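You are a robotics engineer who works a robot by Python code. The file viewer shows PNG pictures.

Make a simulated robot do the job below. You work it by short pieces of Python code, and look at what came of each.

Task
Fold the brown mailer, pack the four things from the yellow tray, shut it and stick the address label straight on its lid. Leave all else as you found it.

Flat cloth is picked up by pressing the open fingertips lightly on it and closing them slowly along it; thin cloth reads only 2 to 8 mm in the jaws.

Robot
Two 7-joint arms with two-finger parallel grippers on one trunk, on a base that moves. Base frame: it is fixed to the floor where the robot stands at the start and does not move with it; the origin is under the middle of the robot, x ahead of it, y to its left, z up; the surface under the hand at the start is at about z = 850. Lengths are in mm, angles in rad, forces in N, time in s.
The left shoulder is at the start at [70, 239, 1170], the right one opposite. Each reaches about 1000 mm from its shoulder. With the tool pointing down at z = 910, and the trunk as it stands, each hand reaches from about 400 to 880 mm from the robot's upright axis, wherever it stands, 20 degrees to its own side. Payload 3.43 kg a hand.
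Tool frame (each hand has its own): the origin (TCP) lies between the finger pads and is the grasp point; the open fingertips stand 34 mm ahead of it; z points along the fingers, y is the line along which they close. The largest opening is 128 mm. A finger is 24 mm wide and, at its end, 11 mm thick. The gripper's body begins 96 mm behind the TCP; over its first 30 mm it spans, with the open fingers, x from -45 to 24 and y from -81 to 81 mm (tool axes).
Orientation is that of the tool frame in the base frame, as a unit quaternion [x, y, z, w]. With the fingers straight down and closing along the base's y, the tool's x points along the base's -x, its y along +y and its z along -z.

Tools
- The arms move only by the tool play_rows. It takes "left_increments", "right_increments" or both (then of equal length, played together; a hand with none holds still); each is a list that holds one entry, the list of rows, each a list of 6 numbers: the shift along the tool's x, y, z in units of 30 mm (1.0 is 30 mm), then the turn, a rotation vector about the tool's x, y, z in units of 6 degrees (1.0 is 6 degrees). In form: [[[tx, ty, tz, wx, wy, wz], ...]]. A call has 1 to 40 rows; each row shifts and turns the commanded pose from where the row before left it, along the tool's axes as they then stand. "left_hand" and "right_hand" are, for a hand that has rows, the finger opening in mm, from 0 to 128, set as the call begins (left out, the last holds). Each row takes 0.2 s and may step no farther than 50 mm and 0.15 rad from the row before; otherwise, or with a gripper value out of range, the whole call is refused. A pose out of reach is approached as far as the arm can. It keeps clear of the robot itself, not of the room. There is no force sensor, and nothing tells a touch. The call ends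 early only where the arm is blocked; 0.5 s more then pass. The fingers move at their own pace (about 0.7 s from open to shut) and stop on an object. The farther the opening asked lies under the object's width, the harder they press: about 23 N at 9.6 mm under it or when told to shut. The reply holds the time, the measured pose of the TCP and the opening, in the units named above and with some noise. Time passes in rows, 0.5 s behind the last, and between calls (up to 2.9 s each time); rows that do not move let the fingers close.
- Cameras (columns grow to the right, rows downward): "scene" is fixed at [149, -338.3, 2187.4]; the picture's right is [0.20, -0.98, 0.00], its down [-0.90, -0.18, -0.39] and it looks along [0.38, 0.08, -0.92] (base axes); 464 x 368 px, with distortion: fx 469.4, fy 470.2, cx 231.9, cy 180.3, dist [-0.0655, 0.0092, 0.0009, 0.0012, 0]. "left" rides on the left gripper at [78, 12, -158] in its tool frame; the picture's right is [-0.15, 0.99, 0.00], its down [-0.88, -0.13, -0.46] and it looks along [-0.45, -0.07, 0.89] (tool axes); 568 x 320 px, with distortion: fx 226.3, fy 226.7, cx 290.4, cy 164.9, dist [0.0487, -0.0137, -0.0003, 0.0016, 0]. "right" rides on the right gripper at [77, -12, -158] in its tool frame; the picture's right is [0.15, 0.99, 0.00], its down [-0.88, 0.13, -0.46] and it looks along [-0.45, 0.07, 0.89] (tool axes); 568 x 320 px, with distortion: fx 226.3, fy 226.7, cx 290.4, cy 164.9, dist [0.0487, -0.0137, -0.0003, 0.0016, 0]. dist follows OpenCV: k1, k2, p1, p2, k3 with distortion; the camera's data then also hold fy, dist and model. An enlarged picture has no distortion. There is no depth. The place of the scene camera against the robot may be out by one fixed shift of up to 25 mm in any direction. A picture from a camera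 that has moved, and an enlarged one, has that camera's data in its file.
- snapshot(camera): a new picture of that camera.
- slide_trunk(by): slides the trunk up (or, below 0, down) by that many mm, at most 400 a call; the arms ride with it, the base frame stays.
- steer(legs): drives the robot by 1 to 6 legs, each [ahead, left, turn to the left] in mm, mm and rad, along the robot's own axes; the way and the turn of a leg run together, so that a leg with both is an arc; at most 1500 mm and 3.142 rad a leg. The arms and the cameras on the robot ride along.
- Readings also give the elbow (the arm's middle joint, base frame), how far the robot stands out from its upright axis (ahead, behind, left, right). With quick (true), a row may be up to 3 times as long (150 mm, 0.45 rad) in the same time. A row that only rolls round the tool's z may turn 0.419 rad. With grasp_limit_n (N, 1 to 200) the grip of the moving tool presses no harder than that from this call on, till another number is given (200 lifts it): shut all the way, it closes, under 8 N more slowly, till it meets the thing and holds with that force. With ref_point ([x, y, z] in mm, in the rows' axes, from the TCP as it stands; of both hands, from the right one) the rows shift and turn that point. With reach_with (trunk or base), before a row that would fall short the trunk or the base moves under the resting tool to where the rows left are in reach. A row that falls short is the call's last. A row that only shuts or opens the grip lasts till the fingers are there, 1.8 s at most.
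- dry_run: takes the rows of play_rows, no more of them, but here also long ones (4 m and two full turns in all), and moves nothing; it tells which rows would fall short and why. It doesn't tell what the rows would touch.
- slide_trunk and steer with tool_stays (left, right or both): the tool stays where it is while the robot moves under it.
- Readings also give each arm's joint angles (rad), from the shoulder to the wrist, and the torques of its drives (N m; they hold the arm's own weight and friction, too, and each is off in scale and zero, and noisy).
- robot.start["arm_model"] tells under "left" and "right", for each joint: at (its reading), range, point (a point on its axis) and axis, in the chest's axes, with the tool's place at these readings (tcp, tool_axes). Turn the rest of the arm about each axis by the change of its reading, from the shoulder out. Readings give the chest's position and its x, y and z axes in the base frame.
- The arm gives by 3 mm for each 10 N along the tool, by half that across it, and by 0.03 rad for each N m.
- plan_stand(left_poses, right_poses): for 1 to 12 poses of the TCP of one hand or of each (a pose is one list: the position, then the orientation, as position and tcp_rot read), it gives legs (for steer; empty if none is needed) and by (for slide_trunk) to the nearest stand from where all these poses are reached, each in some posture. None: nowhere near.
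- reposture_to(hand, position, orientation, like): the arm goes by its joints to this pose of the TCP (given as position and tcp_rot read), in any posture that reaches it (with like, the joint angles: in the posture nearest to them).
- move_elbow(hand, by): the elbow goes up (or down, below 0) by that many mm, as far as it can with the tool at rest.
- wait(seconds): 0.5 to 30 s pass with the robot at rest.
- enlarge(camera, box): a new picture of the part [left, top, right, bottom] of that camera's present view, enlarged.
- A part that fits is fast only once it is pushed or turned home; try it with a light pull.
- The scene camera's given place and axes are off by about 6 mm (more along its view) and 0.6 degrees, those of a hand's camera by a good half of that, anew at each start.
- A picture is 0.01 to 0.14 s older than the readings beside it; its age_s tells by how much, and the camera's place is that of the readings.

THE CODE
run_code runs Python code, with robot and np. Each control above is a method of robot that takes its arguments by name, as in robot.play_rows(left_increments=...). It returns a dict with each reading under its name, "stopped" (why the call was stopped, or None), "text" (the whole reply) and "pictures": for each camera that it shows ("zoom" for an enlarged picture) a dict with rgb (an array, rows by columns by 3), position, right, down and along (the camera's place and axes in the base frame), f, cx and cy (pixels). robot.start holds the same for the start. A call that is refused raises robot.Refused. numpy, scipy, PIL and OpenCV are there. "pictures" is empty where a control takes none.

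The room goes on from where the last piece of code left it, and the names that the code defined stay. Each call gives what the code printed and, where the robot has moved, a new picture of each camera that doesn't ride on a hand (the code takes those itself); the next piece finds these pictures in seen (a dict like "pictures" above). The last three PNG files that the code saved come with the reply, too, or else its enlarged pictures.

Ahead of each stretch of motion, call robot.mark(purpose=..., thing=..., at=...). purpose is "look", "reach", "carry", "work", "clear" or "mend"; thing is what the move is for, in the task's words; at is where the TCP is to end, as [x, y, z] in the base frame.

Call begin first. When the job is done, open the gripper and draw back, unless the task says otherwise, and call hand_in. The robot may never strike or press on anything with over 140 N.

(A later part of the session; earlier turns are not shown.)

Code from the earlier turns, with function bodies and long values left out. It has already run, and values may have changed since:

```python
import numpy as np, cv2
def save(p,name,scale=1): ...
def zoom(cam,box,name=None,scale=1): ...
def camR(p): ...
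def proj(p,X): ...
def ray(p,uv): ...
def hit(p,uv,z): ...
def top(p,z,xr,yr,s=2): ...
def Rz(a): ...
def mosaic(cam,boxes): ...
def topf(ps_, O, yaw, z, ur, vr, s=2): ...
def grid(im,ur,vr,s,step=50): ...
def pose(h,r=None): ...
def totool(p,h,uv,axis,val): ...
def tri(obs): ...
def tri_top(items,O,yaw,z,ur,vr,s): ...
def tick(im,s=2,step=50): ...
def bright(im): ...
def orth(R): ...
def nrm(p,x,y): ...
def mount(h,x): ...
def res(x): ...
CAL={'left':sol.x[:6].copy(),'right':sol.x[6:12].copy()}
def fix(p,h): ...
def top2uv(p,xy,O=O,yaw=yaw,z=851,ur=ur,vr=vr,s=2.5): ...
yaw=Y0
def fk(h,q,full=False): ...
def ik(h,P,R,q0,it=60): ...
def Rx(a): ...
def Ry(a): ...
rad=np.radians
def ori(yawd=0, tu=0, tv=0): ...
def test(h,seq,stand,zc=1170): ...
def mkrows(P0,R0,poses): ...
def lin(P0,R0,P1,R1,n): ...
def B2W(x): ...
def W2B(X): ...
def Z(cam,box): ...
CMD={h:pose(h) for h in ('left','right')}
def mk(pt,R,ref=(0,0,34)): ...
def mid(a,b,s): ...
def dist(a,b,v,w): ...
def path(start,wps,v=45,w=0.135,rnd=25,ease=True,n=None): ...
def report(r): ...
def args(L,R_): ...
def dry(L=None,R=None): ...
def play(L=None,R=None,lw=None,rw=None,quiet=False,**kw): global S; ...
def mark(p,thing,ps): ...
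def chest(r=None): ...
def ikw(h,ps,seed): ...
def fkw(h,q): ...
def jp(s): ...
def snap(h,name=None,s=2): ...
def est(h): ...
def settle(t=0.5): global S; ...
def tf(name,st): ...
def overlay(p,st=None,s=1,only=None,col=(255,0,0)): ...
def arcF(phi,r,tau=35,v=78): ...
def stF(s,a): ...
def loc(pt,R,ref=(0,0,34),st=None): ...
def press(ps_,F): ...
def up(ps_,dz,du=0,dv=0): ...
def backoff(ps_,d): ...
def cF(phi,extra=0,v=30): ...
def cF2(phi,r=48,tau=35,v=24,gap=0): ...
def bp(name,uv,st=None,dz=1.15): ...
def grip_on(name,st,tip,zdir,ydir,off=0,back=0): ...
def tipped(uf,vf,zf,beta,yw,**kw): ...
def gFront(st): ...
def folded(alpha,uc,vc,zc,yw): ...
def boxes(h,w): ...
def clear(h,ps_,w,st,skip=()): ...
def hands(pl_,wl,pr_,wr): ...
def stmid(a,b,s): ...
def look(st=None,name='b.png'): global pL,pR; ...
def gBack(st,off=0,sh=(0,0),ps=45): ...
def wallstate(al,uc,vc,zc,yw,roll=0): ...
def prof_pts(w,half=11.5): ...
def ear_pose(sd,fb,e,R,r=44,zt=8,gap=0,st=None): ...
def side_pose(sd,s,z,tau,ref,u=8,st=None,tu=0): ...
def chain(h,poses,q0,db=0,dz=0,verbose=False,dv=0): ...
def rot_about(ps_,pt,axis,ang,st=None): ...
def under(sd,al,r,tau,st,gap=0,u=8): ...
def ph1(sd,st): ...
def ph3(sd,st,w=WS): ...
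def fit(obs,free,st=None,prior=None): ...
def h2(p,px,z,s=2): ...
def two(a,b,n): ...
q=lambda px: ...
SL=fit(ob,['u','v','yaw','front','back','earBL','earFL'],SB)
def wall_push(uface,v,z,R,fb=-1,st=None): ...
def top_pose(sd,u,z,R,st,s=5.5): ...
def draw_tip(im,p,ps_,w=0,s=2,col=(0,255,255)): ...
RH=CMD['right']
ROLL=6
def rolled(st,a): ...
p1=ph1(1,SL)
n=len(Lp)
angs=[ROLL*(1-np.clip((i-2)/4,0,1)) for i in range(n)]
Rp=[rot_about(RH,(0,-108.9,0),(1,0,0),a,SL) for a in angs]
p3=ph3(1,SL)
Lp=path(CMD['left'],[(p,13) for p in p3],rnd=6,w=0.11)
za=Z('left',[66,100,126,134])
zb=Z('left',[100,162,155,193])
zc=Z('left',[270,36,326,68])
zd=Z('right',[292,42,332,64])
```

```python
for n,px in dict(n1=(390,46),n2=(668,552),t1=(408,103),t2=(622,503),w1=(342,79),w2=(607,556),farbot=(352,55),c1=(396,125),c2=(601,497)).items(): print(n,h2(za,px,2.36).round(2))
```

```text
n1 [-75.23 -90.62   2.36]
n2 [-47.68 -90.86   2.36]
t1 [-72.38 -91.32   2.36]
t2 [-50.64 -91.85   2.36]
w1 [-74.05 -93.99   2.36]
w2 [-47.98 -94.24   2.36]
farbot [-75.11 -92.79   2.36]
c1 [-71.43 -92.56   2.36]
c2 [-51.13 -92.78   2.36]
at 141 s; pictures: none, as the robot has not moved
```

```python
C1=side_pose(1,3.2,21,0,(0,0,34),8,SL)
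Lp=[mid(CMD['left'],C1,s) for s in (0.35,0.65,0.88,1,1,1)]
mark('work','left side wall of the mailer: squeeze shut',C1)
r=play(L=Lp,lw=0,grasp_limit_n=10); print(r['text'][:100])
SL.update(outL=90,stripL=75,inL=105,earFL=90,earBL=90,front=87)
look(SL,'s1.png')
za=Z('right',[495,105,555,150]); zb=Z('left',[276,32,332,64]); save(za,'t2.png',2); save(zb,'t3.png',2)
```

```text
left tip [-17.6 109.3  22.2] meas-cmd [-0.5 -3.9  1.2] [-0.013 -0.004 -0.003] w 22.5 q [1.532, 0.269, -1.587, 1.74, -1.618, 1.536, -1.684] tq [27.92, 4.33, 6.4, -2.1, -0.39, 2.72, 0.17] elbow [-94. 444. 306.]
right tip [-20.3 -95.6  15.2] meas-cmd [-1.   2.   1.7] [ 0.002  0.    -0.001] w 9.0 q [1.524, 0.78, -1.599, 1.963, -1.628, 1.524, -1.944] tq [21.13, 4.27, 9.41, -1.04, -0.82, 2.56, 0.01] elbow [-179. -391.  302.]
t 142.8 stopped None chest z 1170.7
time_s: 142.8
left_position: [643.1, 113.9, 906.7]
left_tcp_rot: [0.191, 0.982, -0.007, 0.001]
left_
at 143 s; pictures: scene, s1.png, t2.png, t3.png
```

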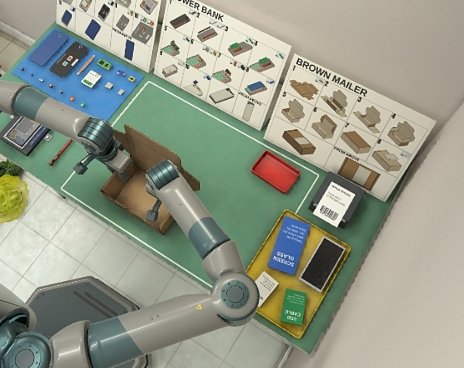

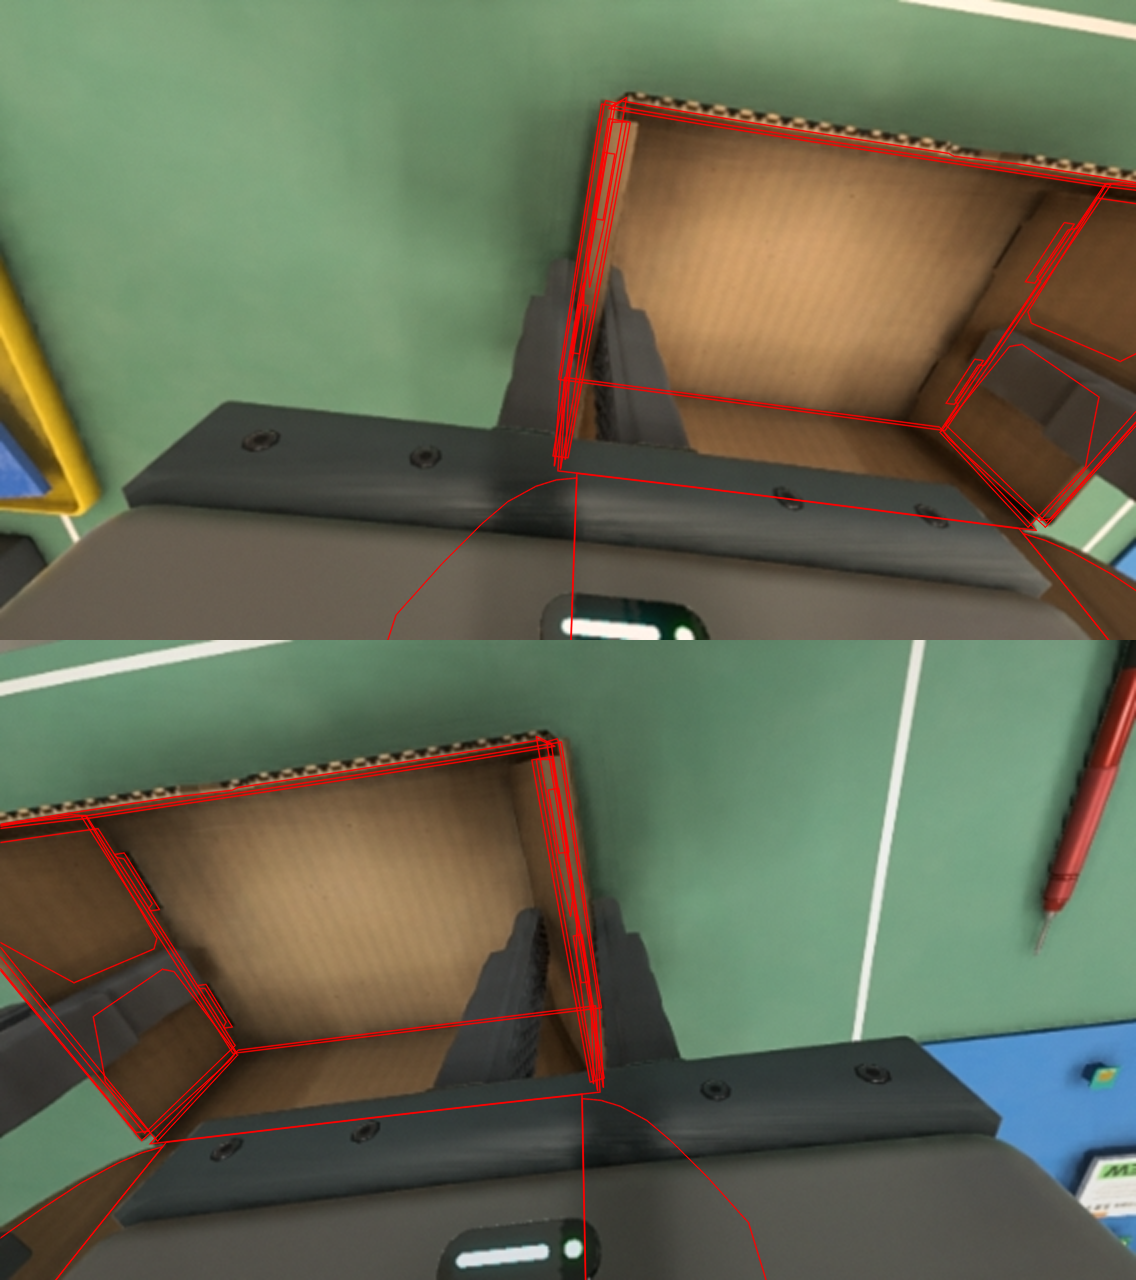

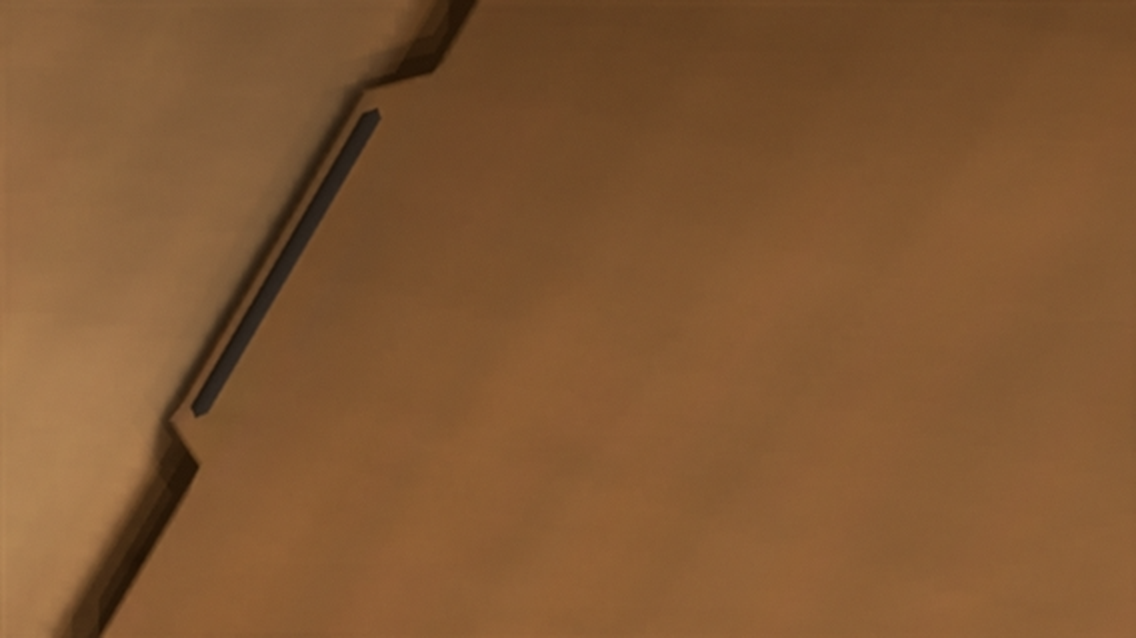

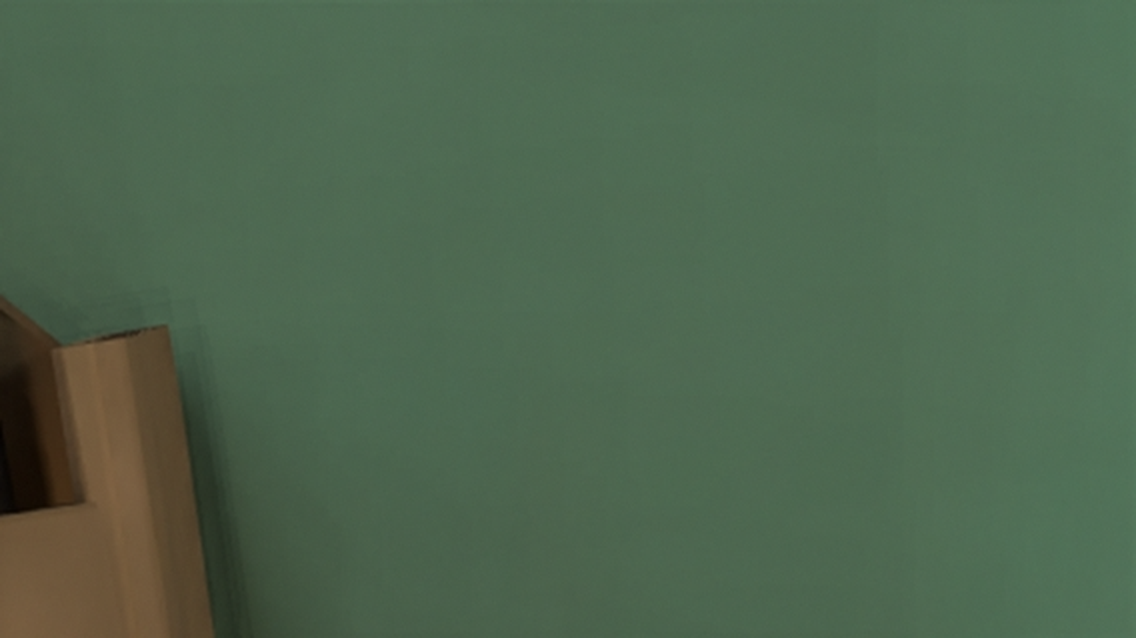

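```python
r=play(L=[C1,C1,C1],lw=0,grasp_limit_n=18); print(r['text'][:100])
za=Z('right',[495,105,555,150]); zb=Z('left',[250,36,306,68]); save(za,'t2.png',2); save(zb,'t3.png',2)
```

```text
left tip [-16.6 111.2  21.9] meas-cmd [ 0.6 -1.6  0.9] [-0.024 -0.002 -0.001] w 18.8 q [1.529, 0.276, -1.581, 1.744, -1.618, 1.531, -1.689] tq [27.38, 2.12, 6.14, -2.93, -0.54, 1.9, 0.07] elbow [-88. 447. 302.]
right tip [-20.3 -95.8  15.2] meas-cmd [-1.   1.7  1.7] [ 0.002  0.    -0.003] w 9.0 q [1.524, 0.78, -1.6, 1.962, -1.628, 1.524, -1.946] tq [19.89, 3.12, 9.78, -0.99, -0.45, 2.12, -0.15] elbow [-181. -394.  303.]
t 143.5 stopped None chest z 1171.3
time_s: 143.5
left_position: [644.9, 115.6, 906.4]
left_tcp_rot: [0.19, 0.982, -0.012, -0.001]
left_
at 144 s; pictures: scene, t2.png, t3.png
```

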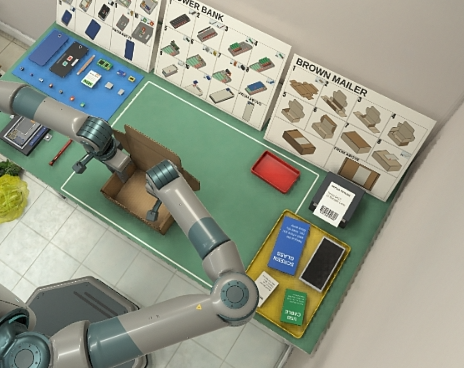

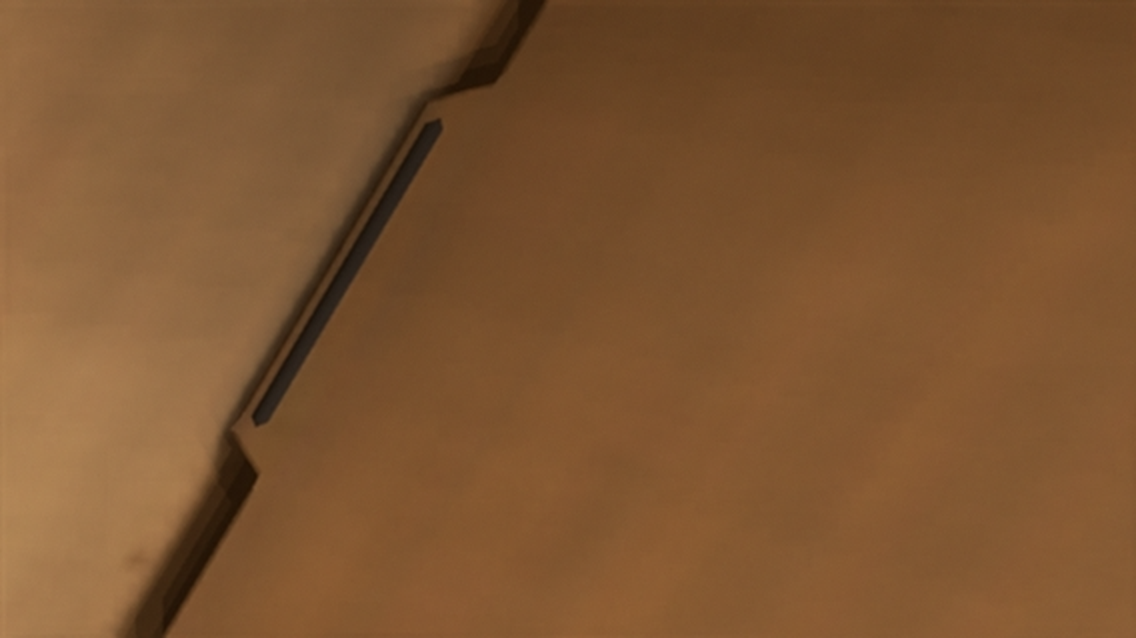

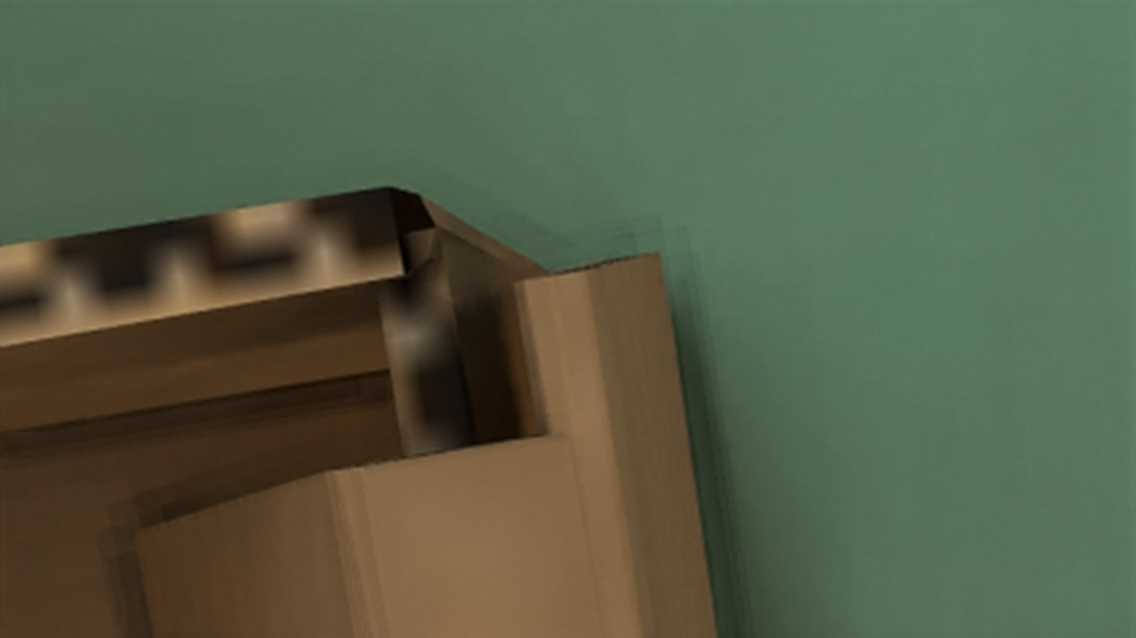

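```python
r=play(L=[C1,C1,C1],lw=0,grasp_limit_n=200); print(r['text'][:100])
za=Z('right',[495,105,555,150]); zb=Z('left',[250,36,306,68]); save(za,'t2.png',2); save(zb,'t3.png',2)
```

```text
left tip [-16.5 113.3  24.6] meas-cmd [ 0.8 -0.4  3.6] [ 0.     0.    -0.003] w 8.5 q [1.536, 0.267, -1.588, 1.735, -1.613, 1.55, -1.689] tq [26.9, 0.88, 8.28, -1.97, -0.41, 0.24, 0.09] elbow [-91. 446. 303.]
right tip [-18.9 -96.   15.5] meas-cmd [0.4 1.5 2. ] [ 0.002  0.    -0.003] w 9.0 q [1.524, 0.784, -1.599, 1.962, -1.628, 1.525, -1.948] tq [21.3, 1.61, 10.84, -1.24, -0.26, 1.22, -0.03] elbow [-181. -394.  303.]
t 144.8 stopped None chest z 1171.3
time_s: 144.8
left_position: [645.6, 116.7, 909.1]
left_tcp_rot: [0.191, 0.982, 0.0, 0.0]
left_width
at 145 s; pictures: scene, t2.png, t3.png
```

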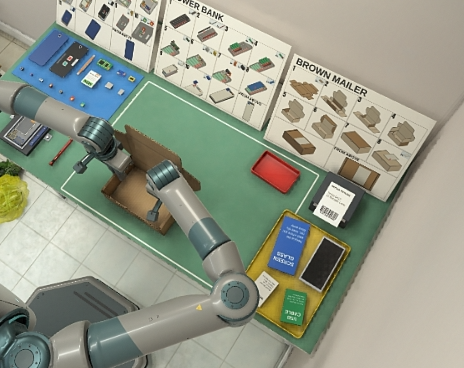

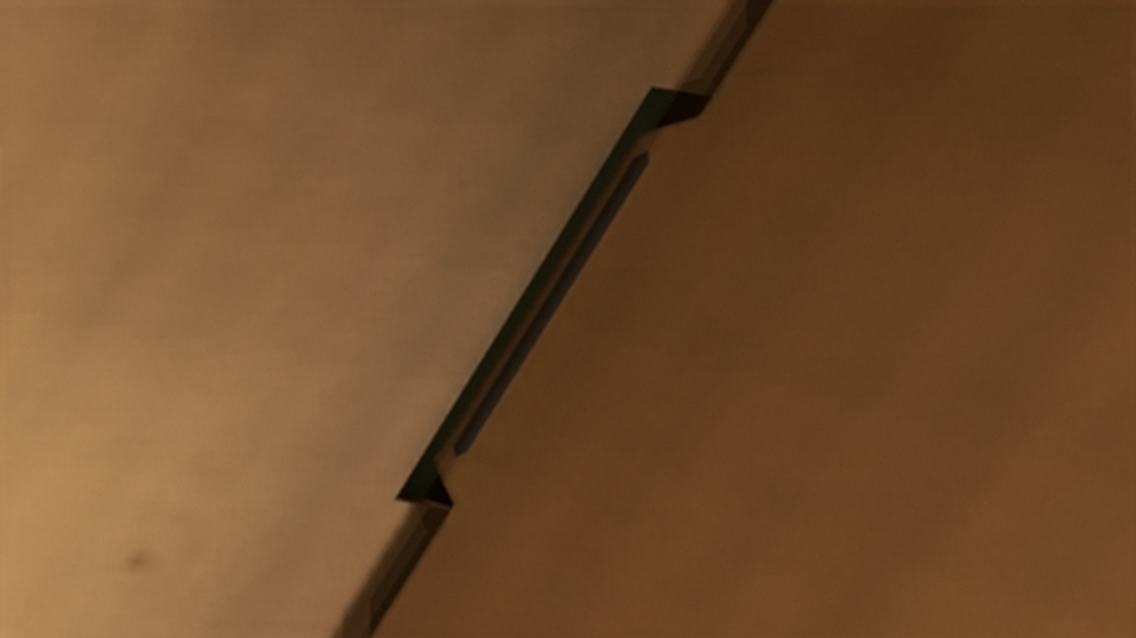

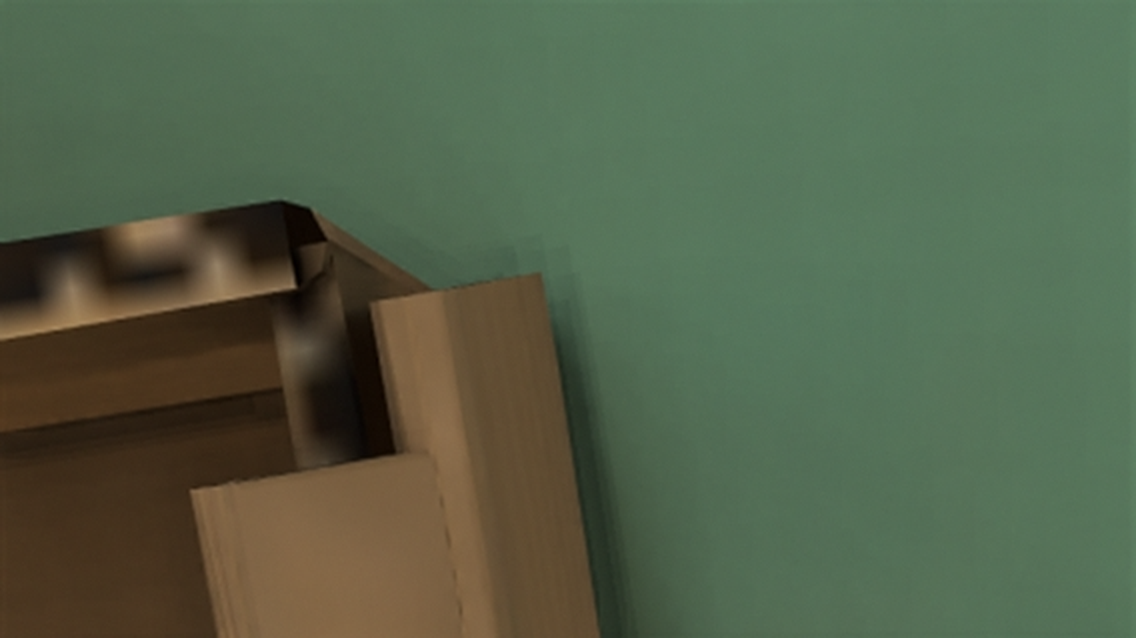

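```python
for n,px in dict(n1=(654,87),n2=(396,499),t1=(642,134),t2=(433,457),w1=(697,115),w2=(453,505)).items(): print(n,h2(za,px,2.36).round(2))
print(W2B(za['position']))
bxr=[40,104,104,140]
z0=Z('left',bxr)
mark('work','right side wall of the mailer: check that the tabs hold',CMD['right'])
r=play(R=[CMD['right']],rw=16,grasp_limit_n=200)
z1=Z('left',bxr); two(z0,z1,'t2.png')
zc=Z('left',[50,222,110,256]); zd=Z('right',[492,240,552,274]); two(zc,zd,'t3.png')
```

```text
n1 [-74.88 108.59   2.36]
n2 [-47.39 108.23   2.36]
t1 [-72.06 109.63   2.36]
t2 [-50.44 108.96   2.36]
w1 [-73.65 112.3    2.36]
w2 [-47.53 112.17   2.36]
[ -95.96663433 -106.43404942  205.81675201]
left tip [-16.4 113.2  24.6] meas-cmd [ 1.  -0.4  3.6] [-0.     0.002 -0.003] w 8.5 q [1.536, 0.269, -1.588, 1.737, -1.613, 1.55, -1.689] tq [27.03, 0.13, 7.79, -2.24, -0.51, -0.05, 0.3] elbow [-90. 447. 304.]
right tip [-19.9 -97.4  13. ] meas-cmd [-0.7  0.1 -0.5] [ 0.004 -0.001  0.003] w 15.9 q [1.522, 0.784, -1.599, 1.963, -1.63, 1.522, -1.955] tq [21.83, 1.32, 13.76, 0.7, -0.25, 0.67, -0.12] elbow [-185. -394.  302.]
t 146.1 stopped None chest z 1171.3
at 146 s; pictures: scene, t2.png, t3.png
```

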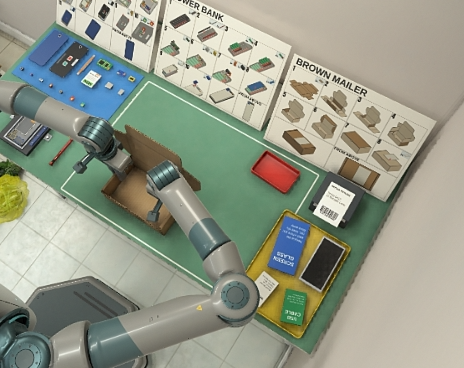

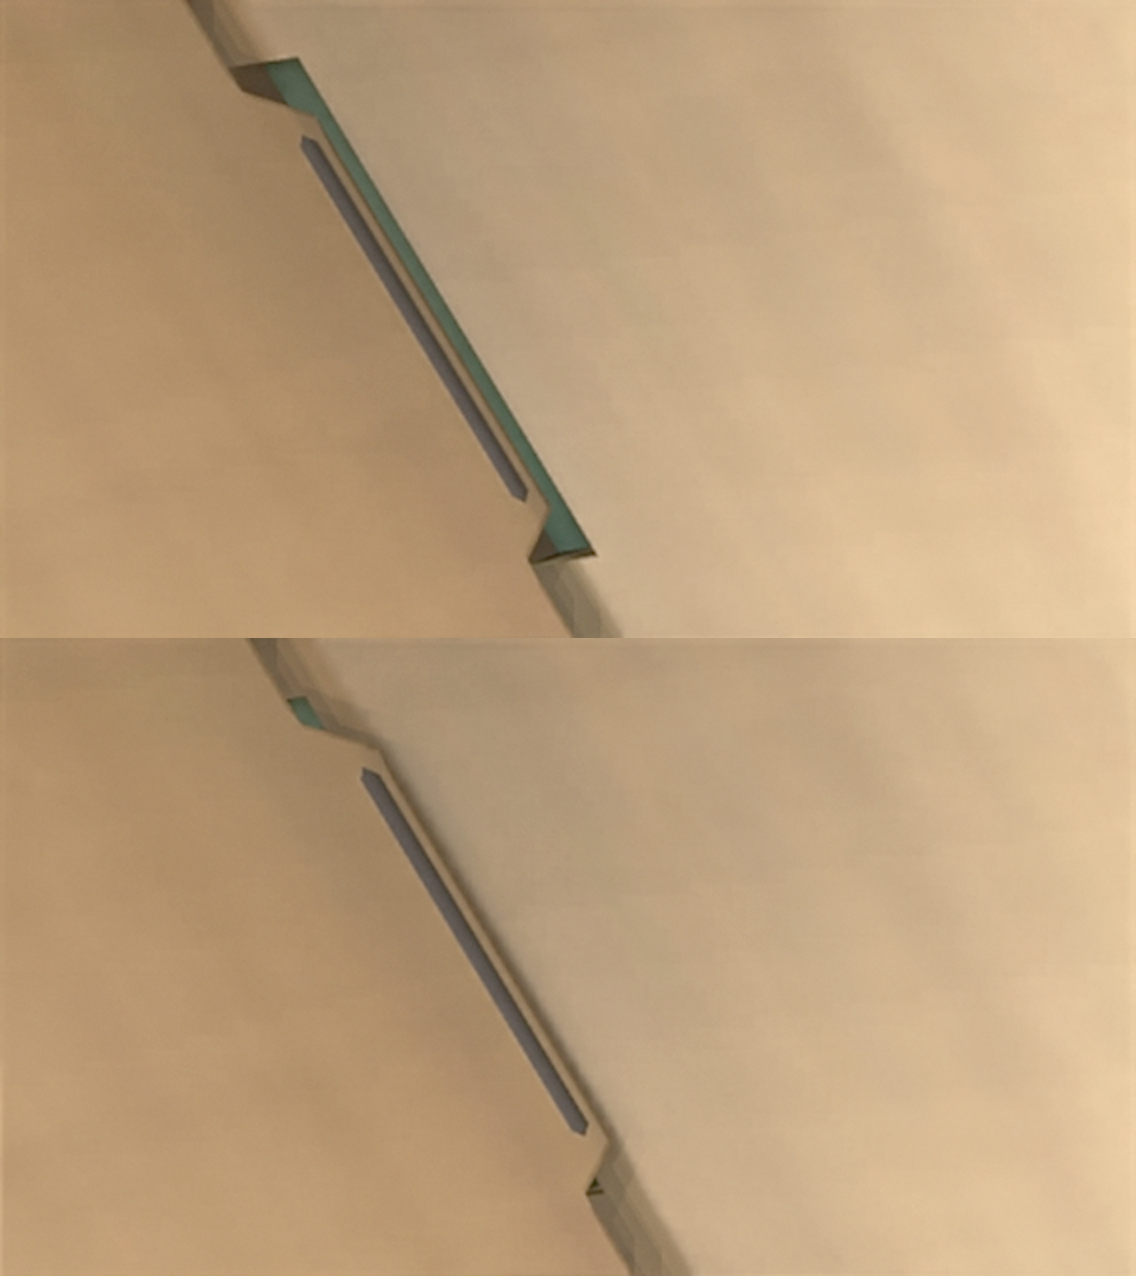

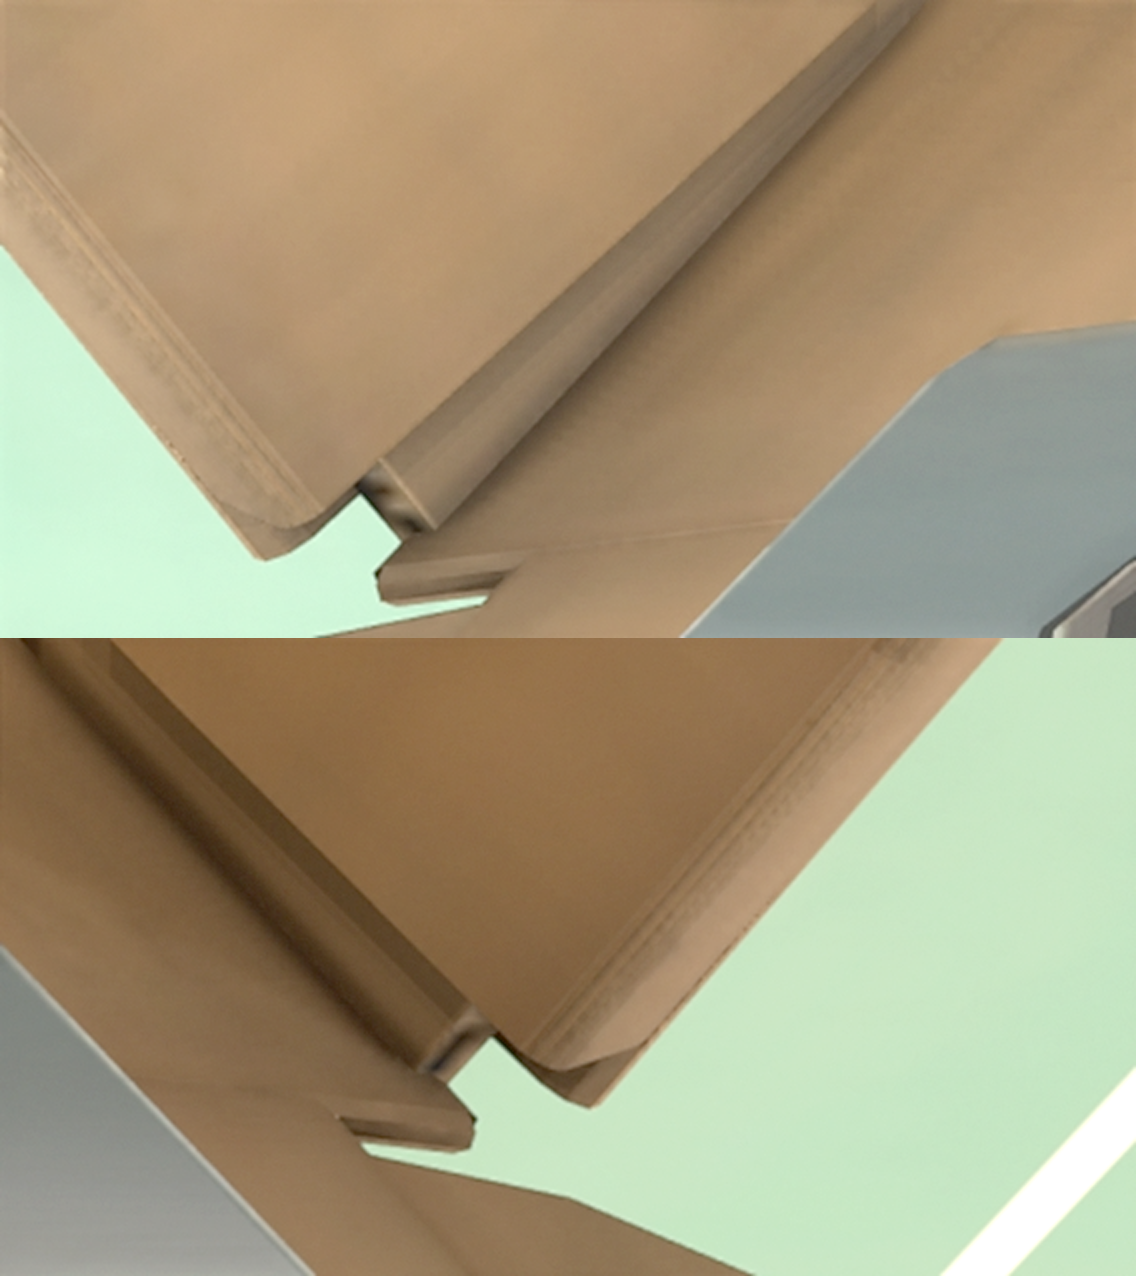

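```python
c=CMD['right']; tip=W2B(c[0]+34*c[1][:,2]); print(tip)
Q1=mk([tip[0],-98.2,25],Rx(-rad(4))@Rz(-yaw)@c[1])
mark('mend','right side wall of the mailer: press inner wall out against the ears',Q1)
play(R=[mid(c,Q1,.5),Q1],quiet=True)
r=play(R=[Q1,Q1],rw=0)
z0=Z('left',bxr)
Q2=up(Q1,-14)
r=play(R=[up(Q1,-5),up(Q1,-10),Q2,Q2])
z1=Z('left',bxr); two(z0,z1,'t2.png')
print(r['text'][:60],'...',r['text'][-120:])
```

```text
[-19.24726788 -97.64045525  13.5       ]
left tip [-16.  113.2  24.5] meas-cmd [ 1.2 -0.3  3.5] [-0.004 -0.001 -0.001] w 8.5 q [1.534, 0.271, -1.587, 1.738, -1.614, 1.546, -1.688] tq [27.09, -2.05, 7.88, -1.57, 0.07, -0.09, 0.2] elbow [-91. 445. 305.]
right tip [-21.1 -96.3  25.9] meas-cmd [-1.9  0.9  1. ] [ 0.029 -0.001  0.001] w 8.6 q [1.55, 0.761, -1.602, 1.965, -1.62, 1.571, -1.927] tq [19.74, 0.46, 12.84, -0.14, -0.73, 1.13, -0.09] elbow [-176. -389.  313.]
t 147.5 stopped None chest z 1171.3
left tip [-16.4 113.1  24.5] meas-cmd [ 0.9 -0.6  3.5] [0.004 0.001 0.001] w 8.5 q [1.534, 0.267, -1.59, 1.73, -1.613, 1.55, -1.691] tq [25.95, -1.98, 8.27, -0.23, 0.78, -0.03, 0.09] elbow [-87. 446. 304.]
right tip [-20.4 -97.1  23.4] meas-cmd [-1.2  0.1 12.5] [ 0.029 -0.001 -0.001] w 9.4 q [1.541, 0.759, -1.602, 1.958, -1.628, 1.567, -1.93] tq [11.58, -1.77, 2.59, -0.33, -1.28, -1.11, -0.18] elbow [-179. -387.  309.]
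t 148.4 stopped None chest z 1169.7
time_s: 148.4
left_position: [645.6, 116.4, 909.0]
left_tcp_ ... position: [126.1, 326.8, 1169.7]
chest axes: [[0.933, -0.3599, -0.002], [0.3599, 0.933, 0.0009], [0.0015, -0.0016, 1.0]]
at 148 s; pictures: scene, t2.png
```

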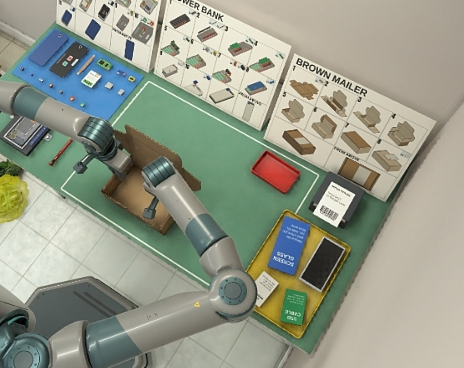

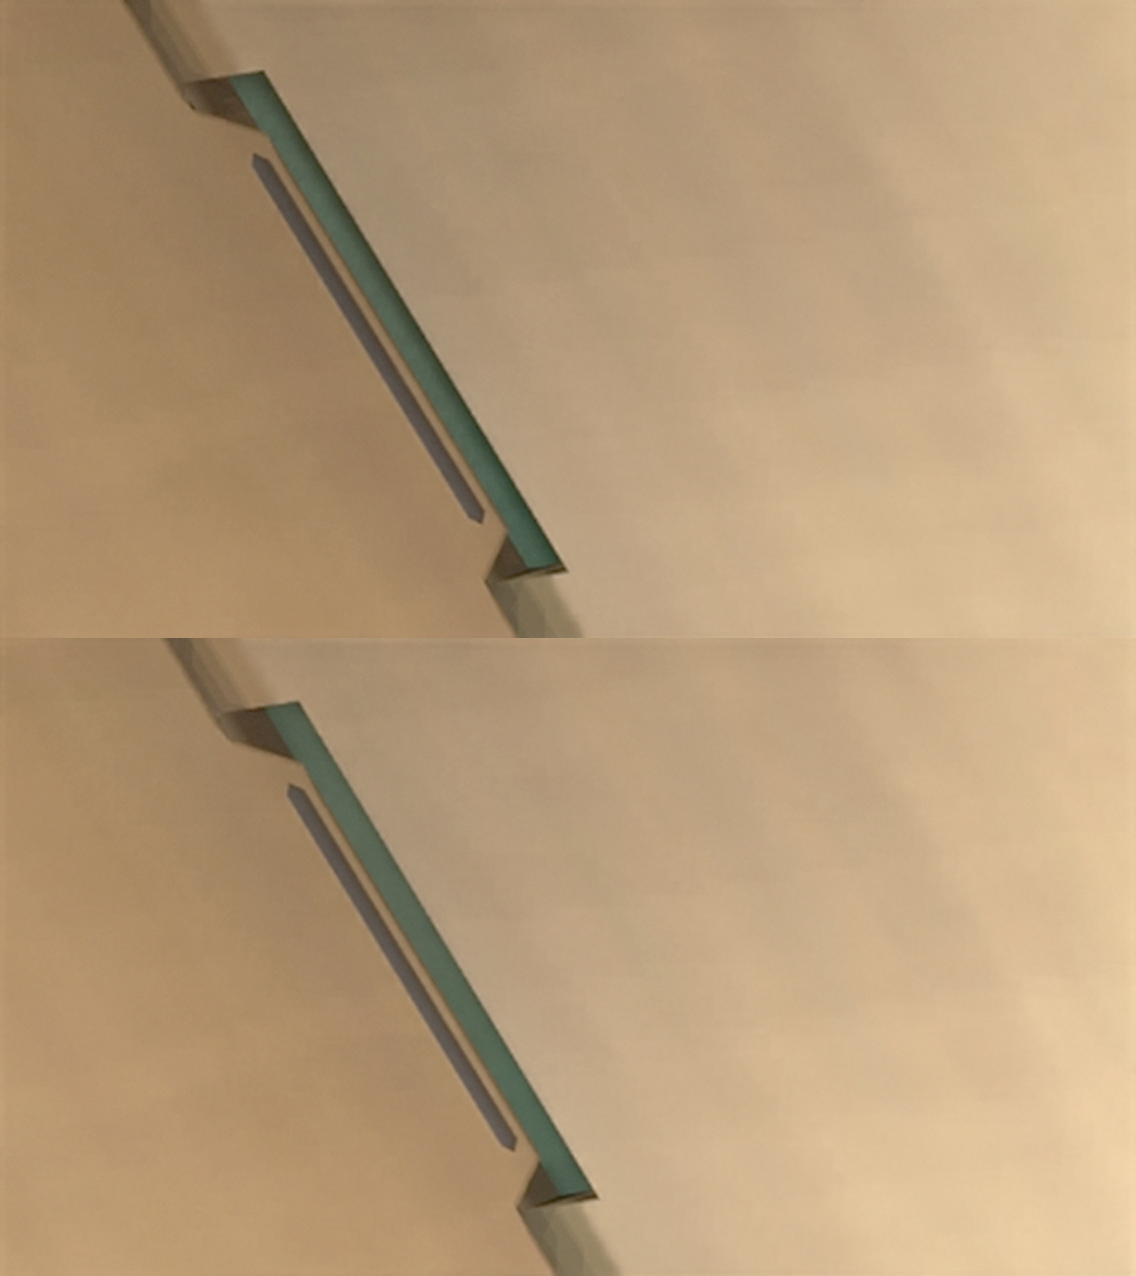

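```python
zc=Z('left',[50,222,110,256]); zd=Z('right',[492,236,552,270]); two(zc,zd,'t3.png')
ze=Z('left',[0,76,64,112]); zf=Z('left',[250,36,306,68]); two(ze,zf,'t2.png')
look(SL,'s1.png')
```

```text
at 148 s; pictures: t3.png, t2.png, s1.png
```

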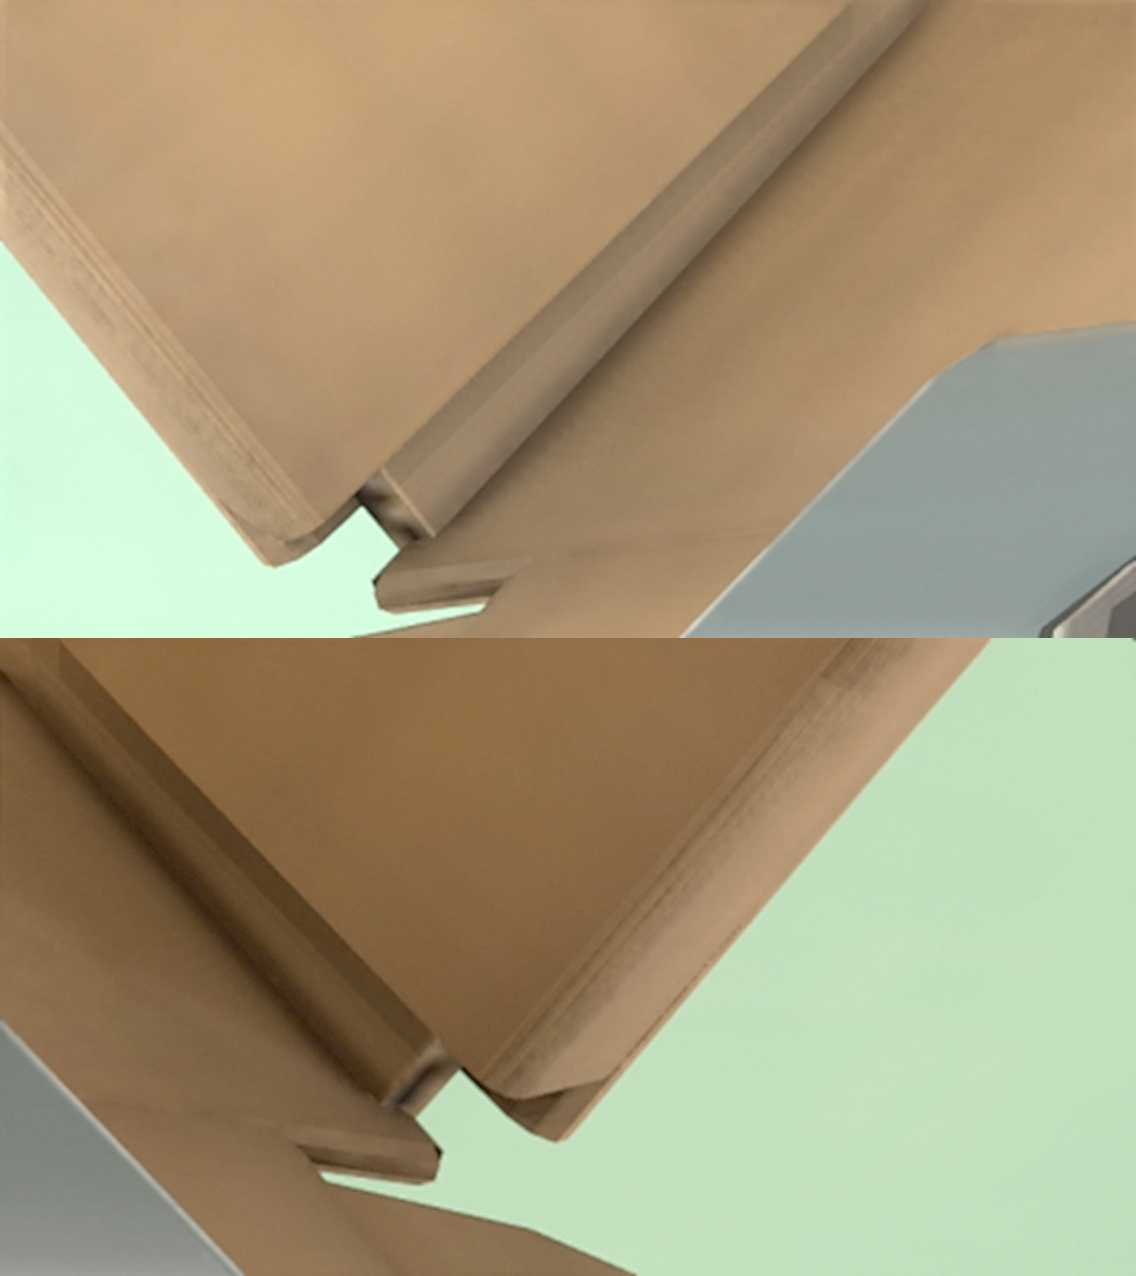

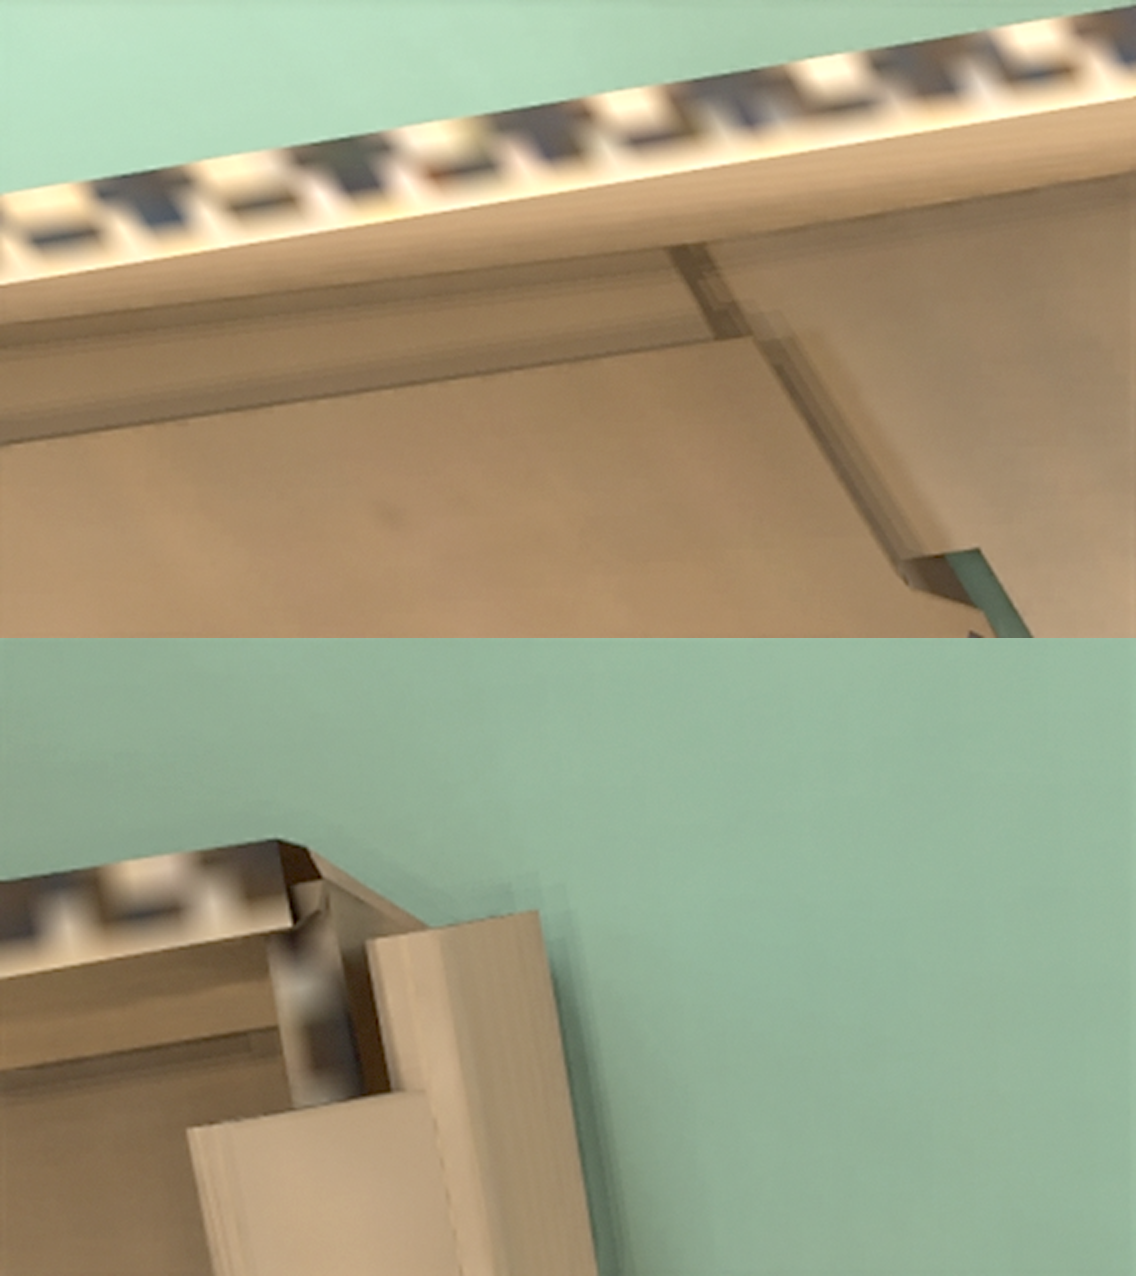

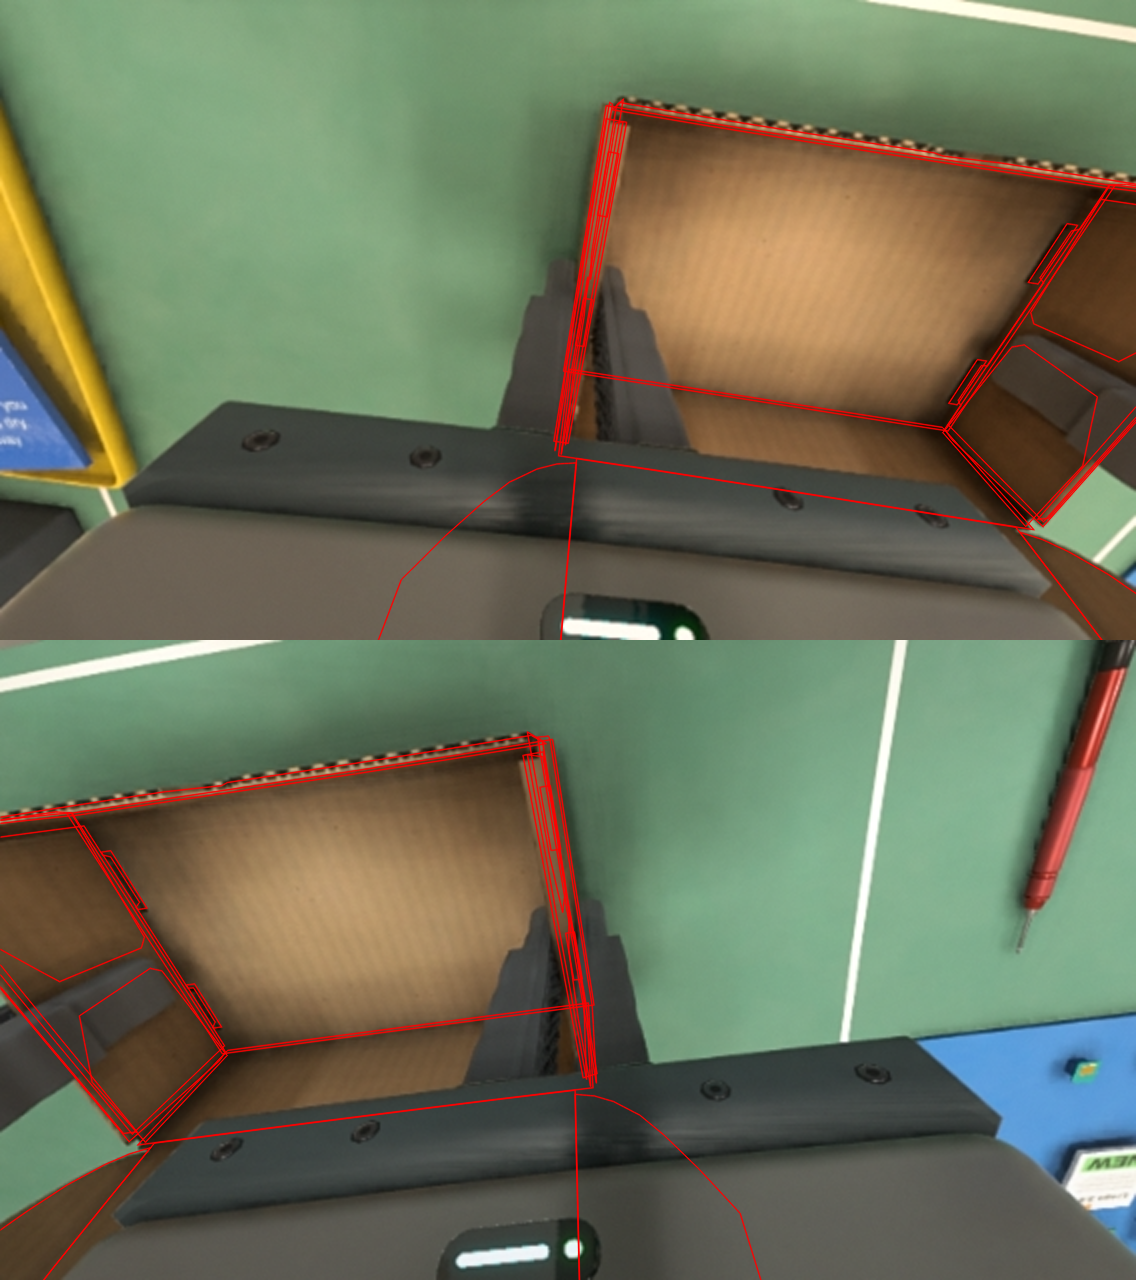

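```python
a=h2(zc,(285,555),64.2); b=h2(zc,(392,588),63.7); print('right back',a.round(1),b.round(1),'lean',np.degrees(np.arcsin((b[0]-a[0]+1.4)/62.7)))
a=h2(zd,(545,1130-638),64.2); b=h2(zd,(425,1160-638),63.7); print('left back',a.round(1),b.round(1),'lean',np.degrees(np.arcsin((b[0]-a[0]+1.4)/62.7)))
a=h2(zf,(405,935-638),64.2); b=h2(zf,(287,882-638),63.5); print('left front',a.round(1),b.round(1),'lean',np.degrees(np.arcsin((a[0]-b[0]+1.4)/62.5)))
# ear root top vs strip, from the left camera
for n,px,z_ in (('ear root top inner',(436,535),61.8),('ear top at inner wall edge',(384,469),61.8),('strip back inner',(312,533),66)): print(n,h2(zc,px,z_).round(1))
print(W2B(zc['position']))
```

```text
right back [ 42.1 -99.2  64.2] [ 45.4 -96.1  63.7] lean 4.37104245170584
left back [ 41.7 114.5  64.2] [ 45.  111.1  63.7] lean 4.294588980476558
left front [-91.  117.   64.2] [-93.  113.8  63.5] lean 3.0454093608047104
ear root top inner [ 44.1 -94.6  61.8]
ear top at inner wall edge [ 39.5 -94.5  61.8]
strip back inner [ 39.3 -94.4  66. ]
[-91.73861665 128.53367735 217.63019539]
at 148 s; pictures: none, as the robot has not moved
```

```python
SL.update(back=85.7,front=87,stripR=72,inR=108)
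def blocked(h,ps_,w,a,b):
    X=(np.linspace(a,b,200)-ps_[0])@ps_[1]
    for n,(c,e) in boxes(h,w).items():
        if n=='cam': continue
        if (np.abs(X-c)<np.array(e)).all(1).any(): return n
    return None
def campos(h,ps_):
    t,R=mount(h,CAL[h]); return ps_[0]+ps_[1]@t
Rh=up(Q1,-2)
for az in (0,10,20,35):
  for tau in (50,60,66):
    for u in (-52,-24):
        RT=Rz(rad(az))@ori(90,0,tau); Tp=top_pose(-1,u,65,RT,SL); cp=campos('left',Tp)
        vis=''
        for uu in (-48,-42,-30,-22,22,30,38,47):
            X=B2W(bp('floor',(uu,-99),SL)); 
            vis+='.' if (blocked('left',Tp,0,X,cp) or blocked('right',Rh,9,X,cp)) else 'V'
        print(az,tau,u,vis,hands(Tp,0,Rh,9),clear('left',Tp,0,dict(SL,outL=45,stripL=38,inL=52),skip=('inR','stripR','outR','earFR'))[0],W2B(cp).round())
```

```text
0 50 -52 .....VVV (3.0, 'body', 'body') (5.2, 'tip+', 'front') [-93.  -1. 255.]
0 50 -24 V....... (-3.5, 'shank-', 'body') (23.9, 'tip-', 'earBR') [-65.  -1. 255.]
0 60 -52 ....VVVV (21.6, 'shank-', 'body') (5.2, 'tip+', 'front') [-93.  31. 237.]
0 60 -24 V.....VV (0.9, 'shank-', 'shank+') (23.9, 'tip-', 'earBR') [-65.  30. 237.]
0 66 -52 ....VVVV (29.0, 'shank-', 'shank+') (5.2, 'tip+', 'front') [-93.  48. 223.]
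0 66 -24 V.....VV (1.8, 'shank-', 'shank+') (18.2, 'wrist', 'inL') [-65.  48. 223.]
10 50 -52 .....VVV (13.7, 'body', 'body') (5.3, 'tip+', 'front') [-109.   -5.  255.]
10 50 -24 V....V.. (1.5, 'shank-', 'body') (24.4, 'tip-', 'earBR') [-81.  -5. 255.]
10 60 -52 ....VVVV (32.4, 'body', 'body') (5.1, 'tip+', 'front') [-114.   26.  237.]
10 60 -24 V.....VV (4.8, 'shank-', 'shank+') (24.3, 'tip-', 'earBR') [-86.  26. 237.]
10 66 -52 ....VVVV (33.7, 'shank-', 'shank+') (5.0, 'tip+', 'front') [-117.   43.  223.]
10 66 -24 V.....VV (6.5, 'tip-', 'shank-') (16.9, 'wrist', 'inL') [-89.  43. 223.]
20 50 -52 ......VV (21.7, 'body', 'body') (5.4, 'tip+', 'front') [-124.  -11.  255.]
20 50 -24 .....VVV (3.6, 'tip-', 'shank-') (25.2, 'tip-', 'earBR') [-96. -12. 255.]
20 60 -52 ....VVVV (32.7, 'tip-', 'shank-') (5.0, 'tip+', 'front') [-134.   19.  237.]
20 60 -24 ......VV (4.7, 'tip-', 'shank-') (23.9, 'shank+', 'front') [-106.   18.  237.]
20 66 -52 ....VVVV (33.4, 'tip-', 'shank-') (4.6, 'tip+', 'front') [-140.   35.  223.]
20 66 -24 ......VV (5.4, 'tip-', 'shank-') (16.4, 'wrist', 'inL') [-112.   35.  223.]
35 50 -52 ........ (29.4, 'tip-', 'shank-') (5.7, 'tip+', 'front') [-143.  -26.  255.]
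35 50 -24 ........ (1.4, 'tip-', 'shank-') (26.3, 'shank+', 'front') [-115.  -26.  255.]
35 60 -52 ....VVVV (31.3, 'tip-', 'shank-') (5.0, 'tip+', 'front') [-161.    1.  237.]
35 60 -24 ......VV (3.7, 'tip-', 'shank-') (20.5, 'shank+', 'front') [-133.    0.  237.]
35 66 -52 ....VVVV (32.6, 'tip-', 'shank-') (4.2, 'tip+', 'front') [-171.   15.  223.]
35 66 -24 .......V (5.7, 'tip-', 'shank-') (17.0, 'shank+', 'front') [-143.   14.  223.]
at 148 s; pictures: none, as the robot has not moved
```

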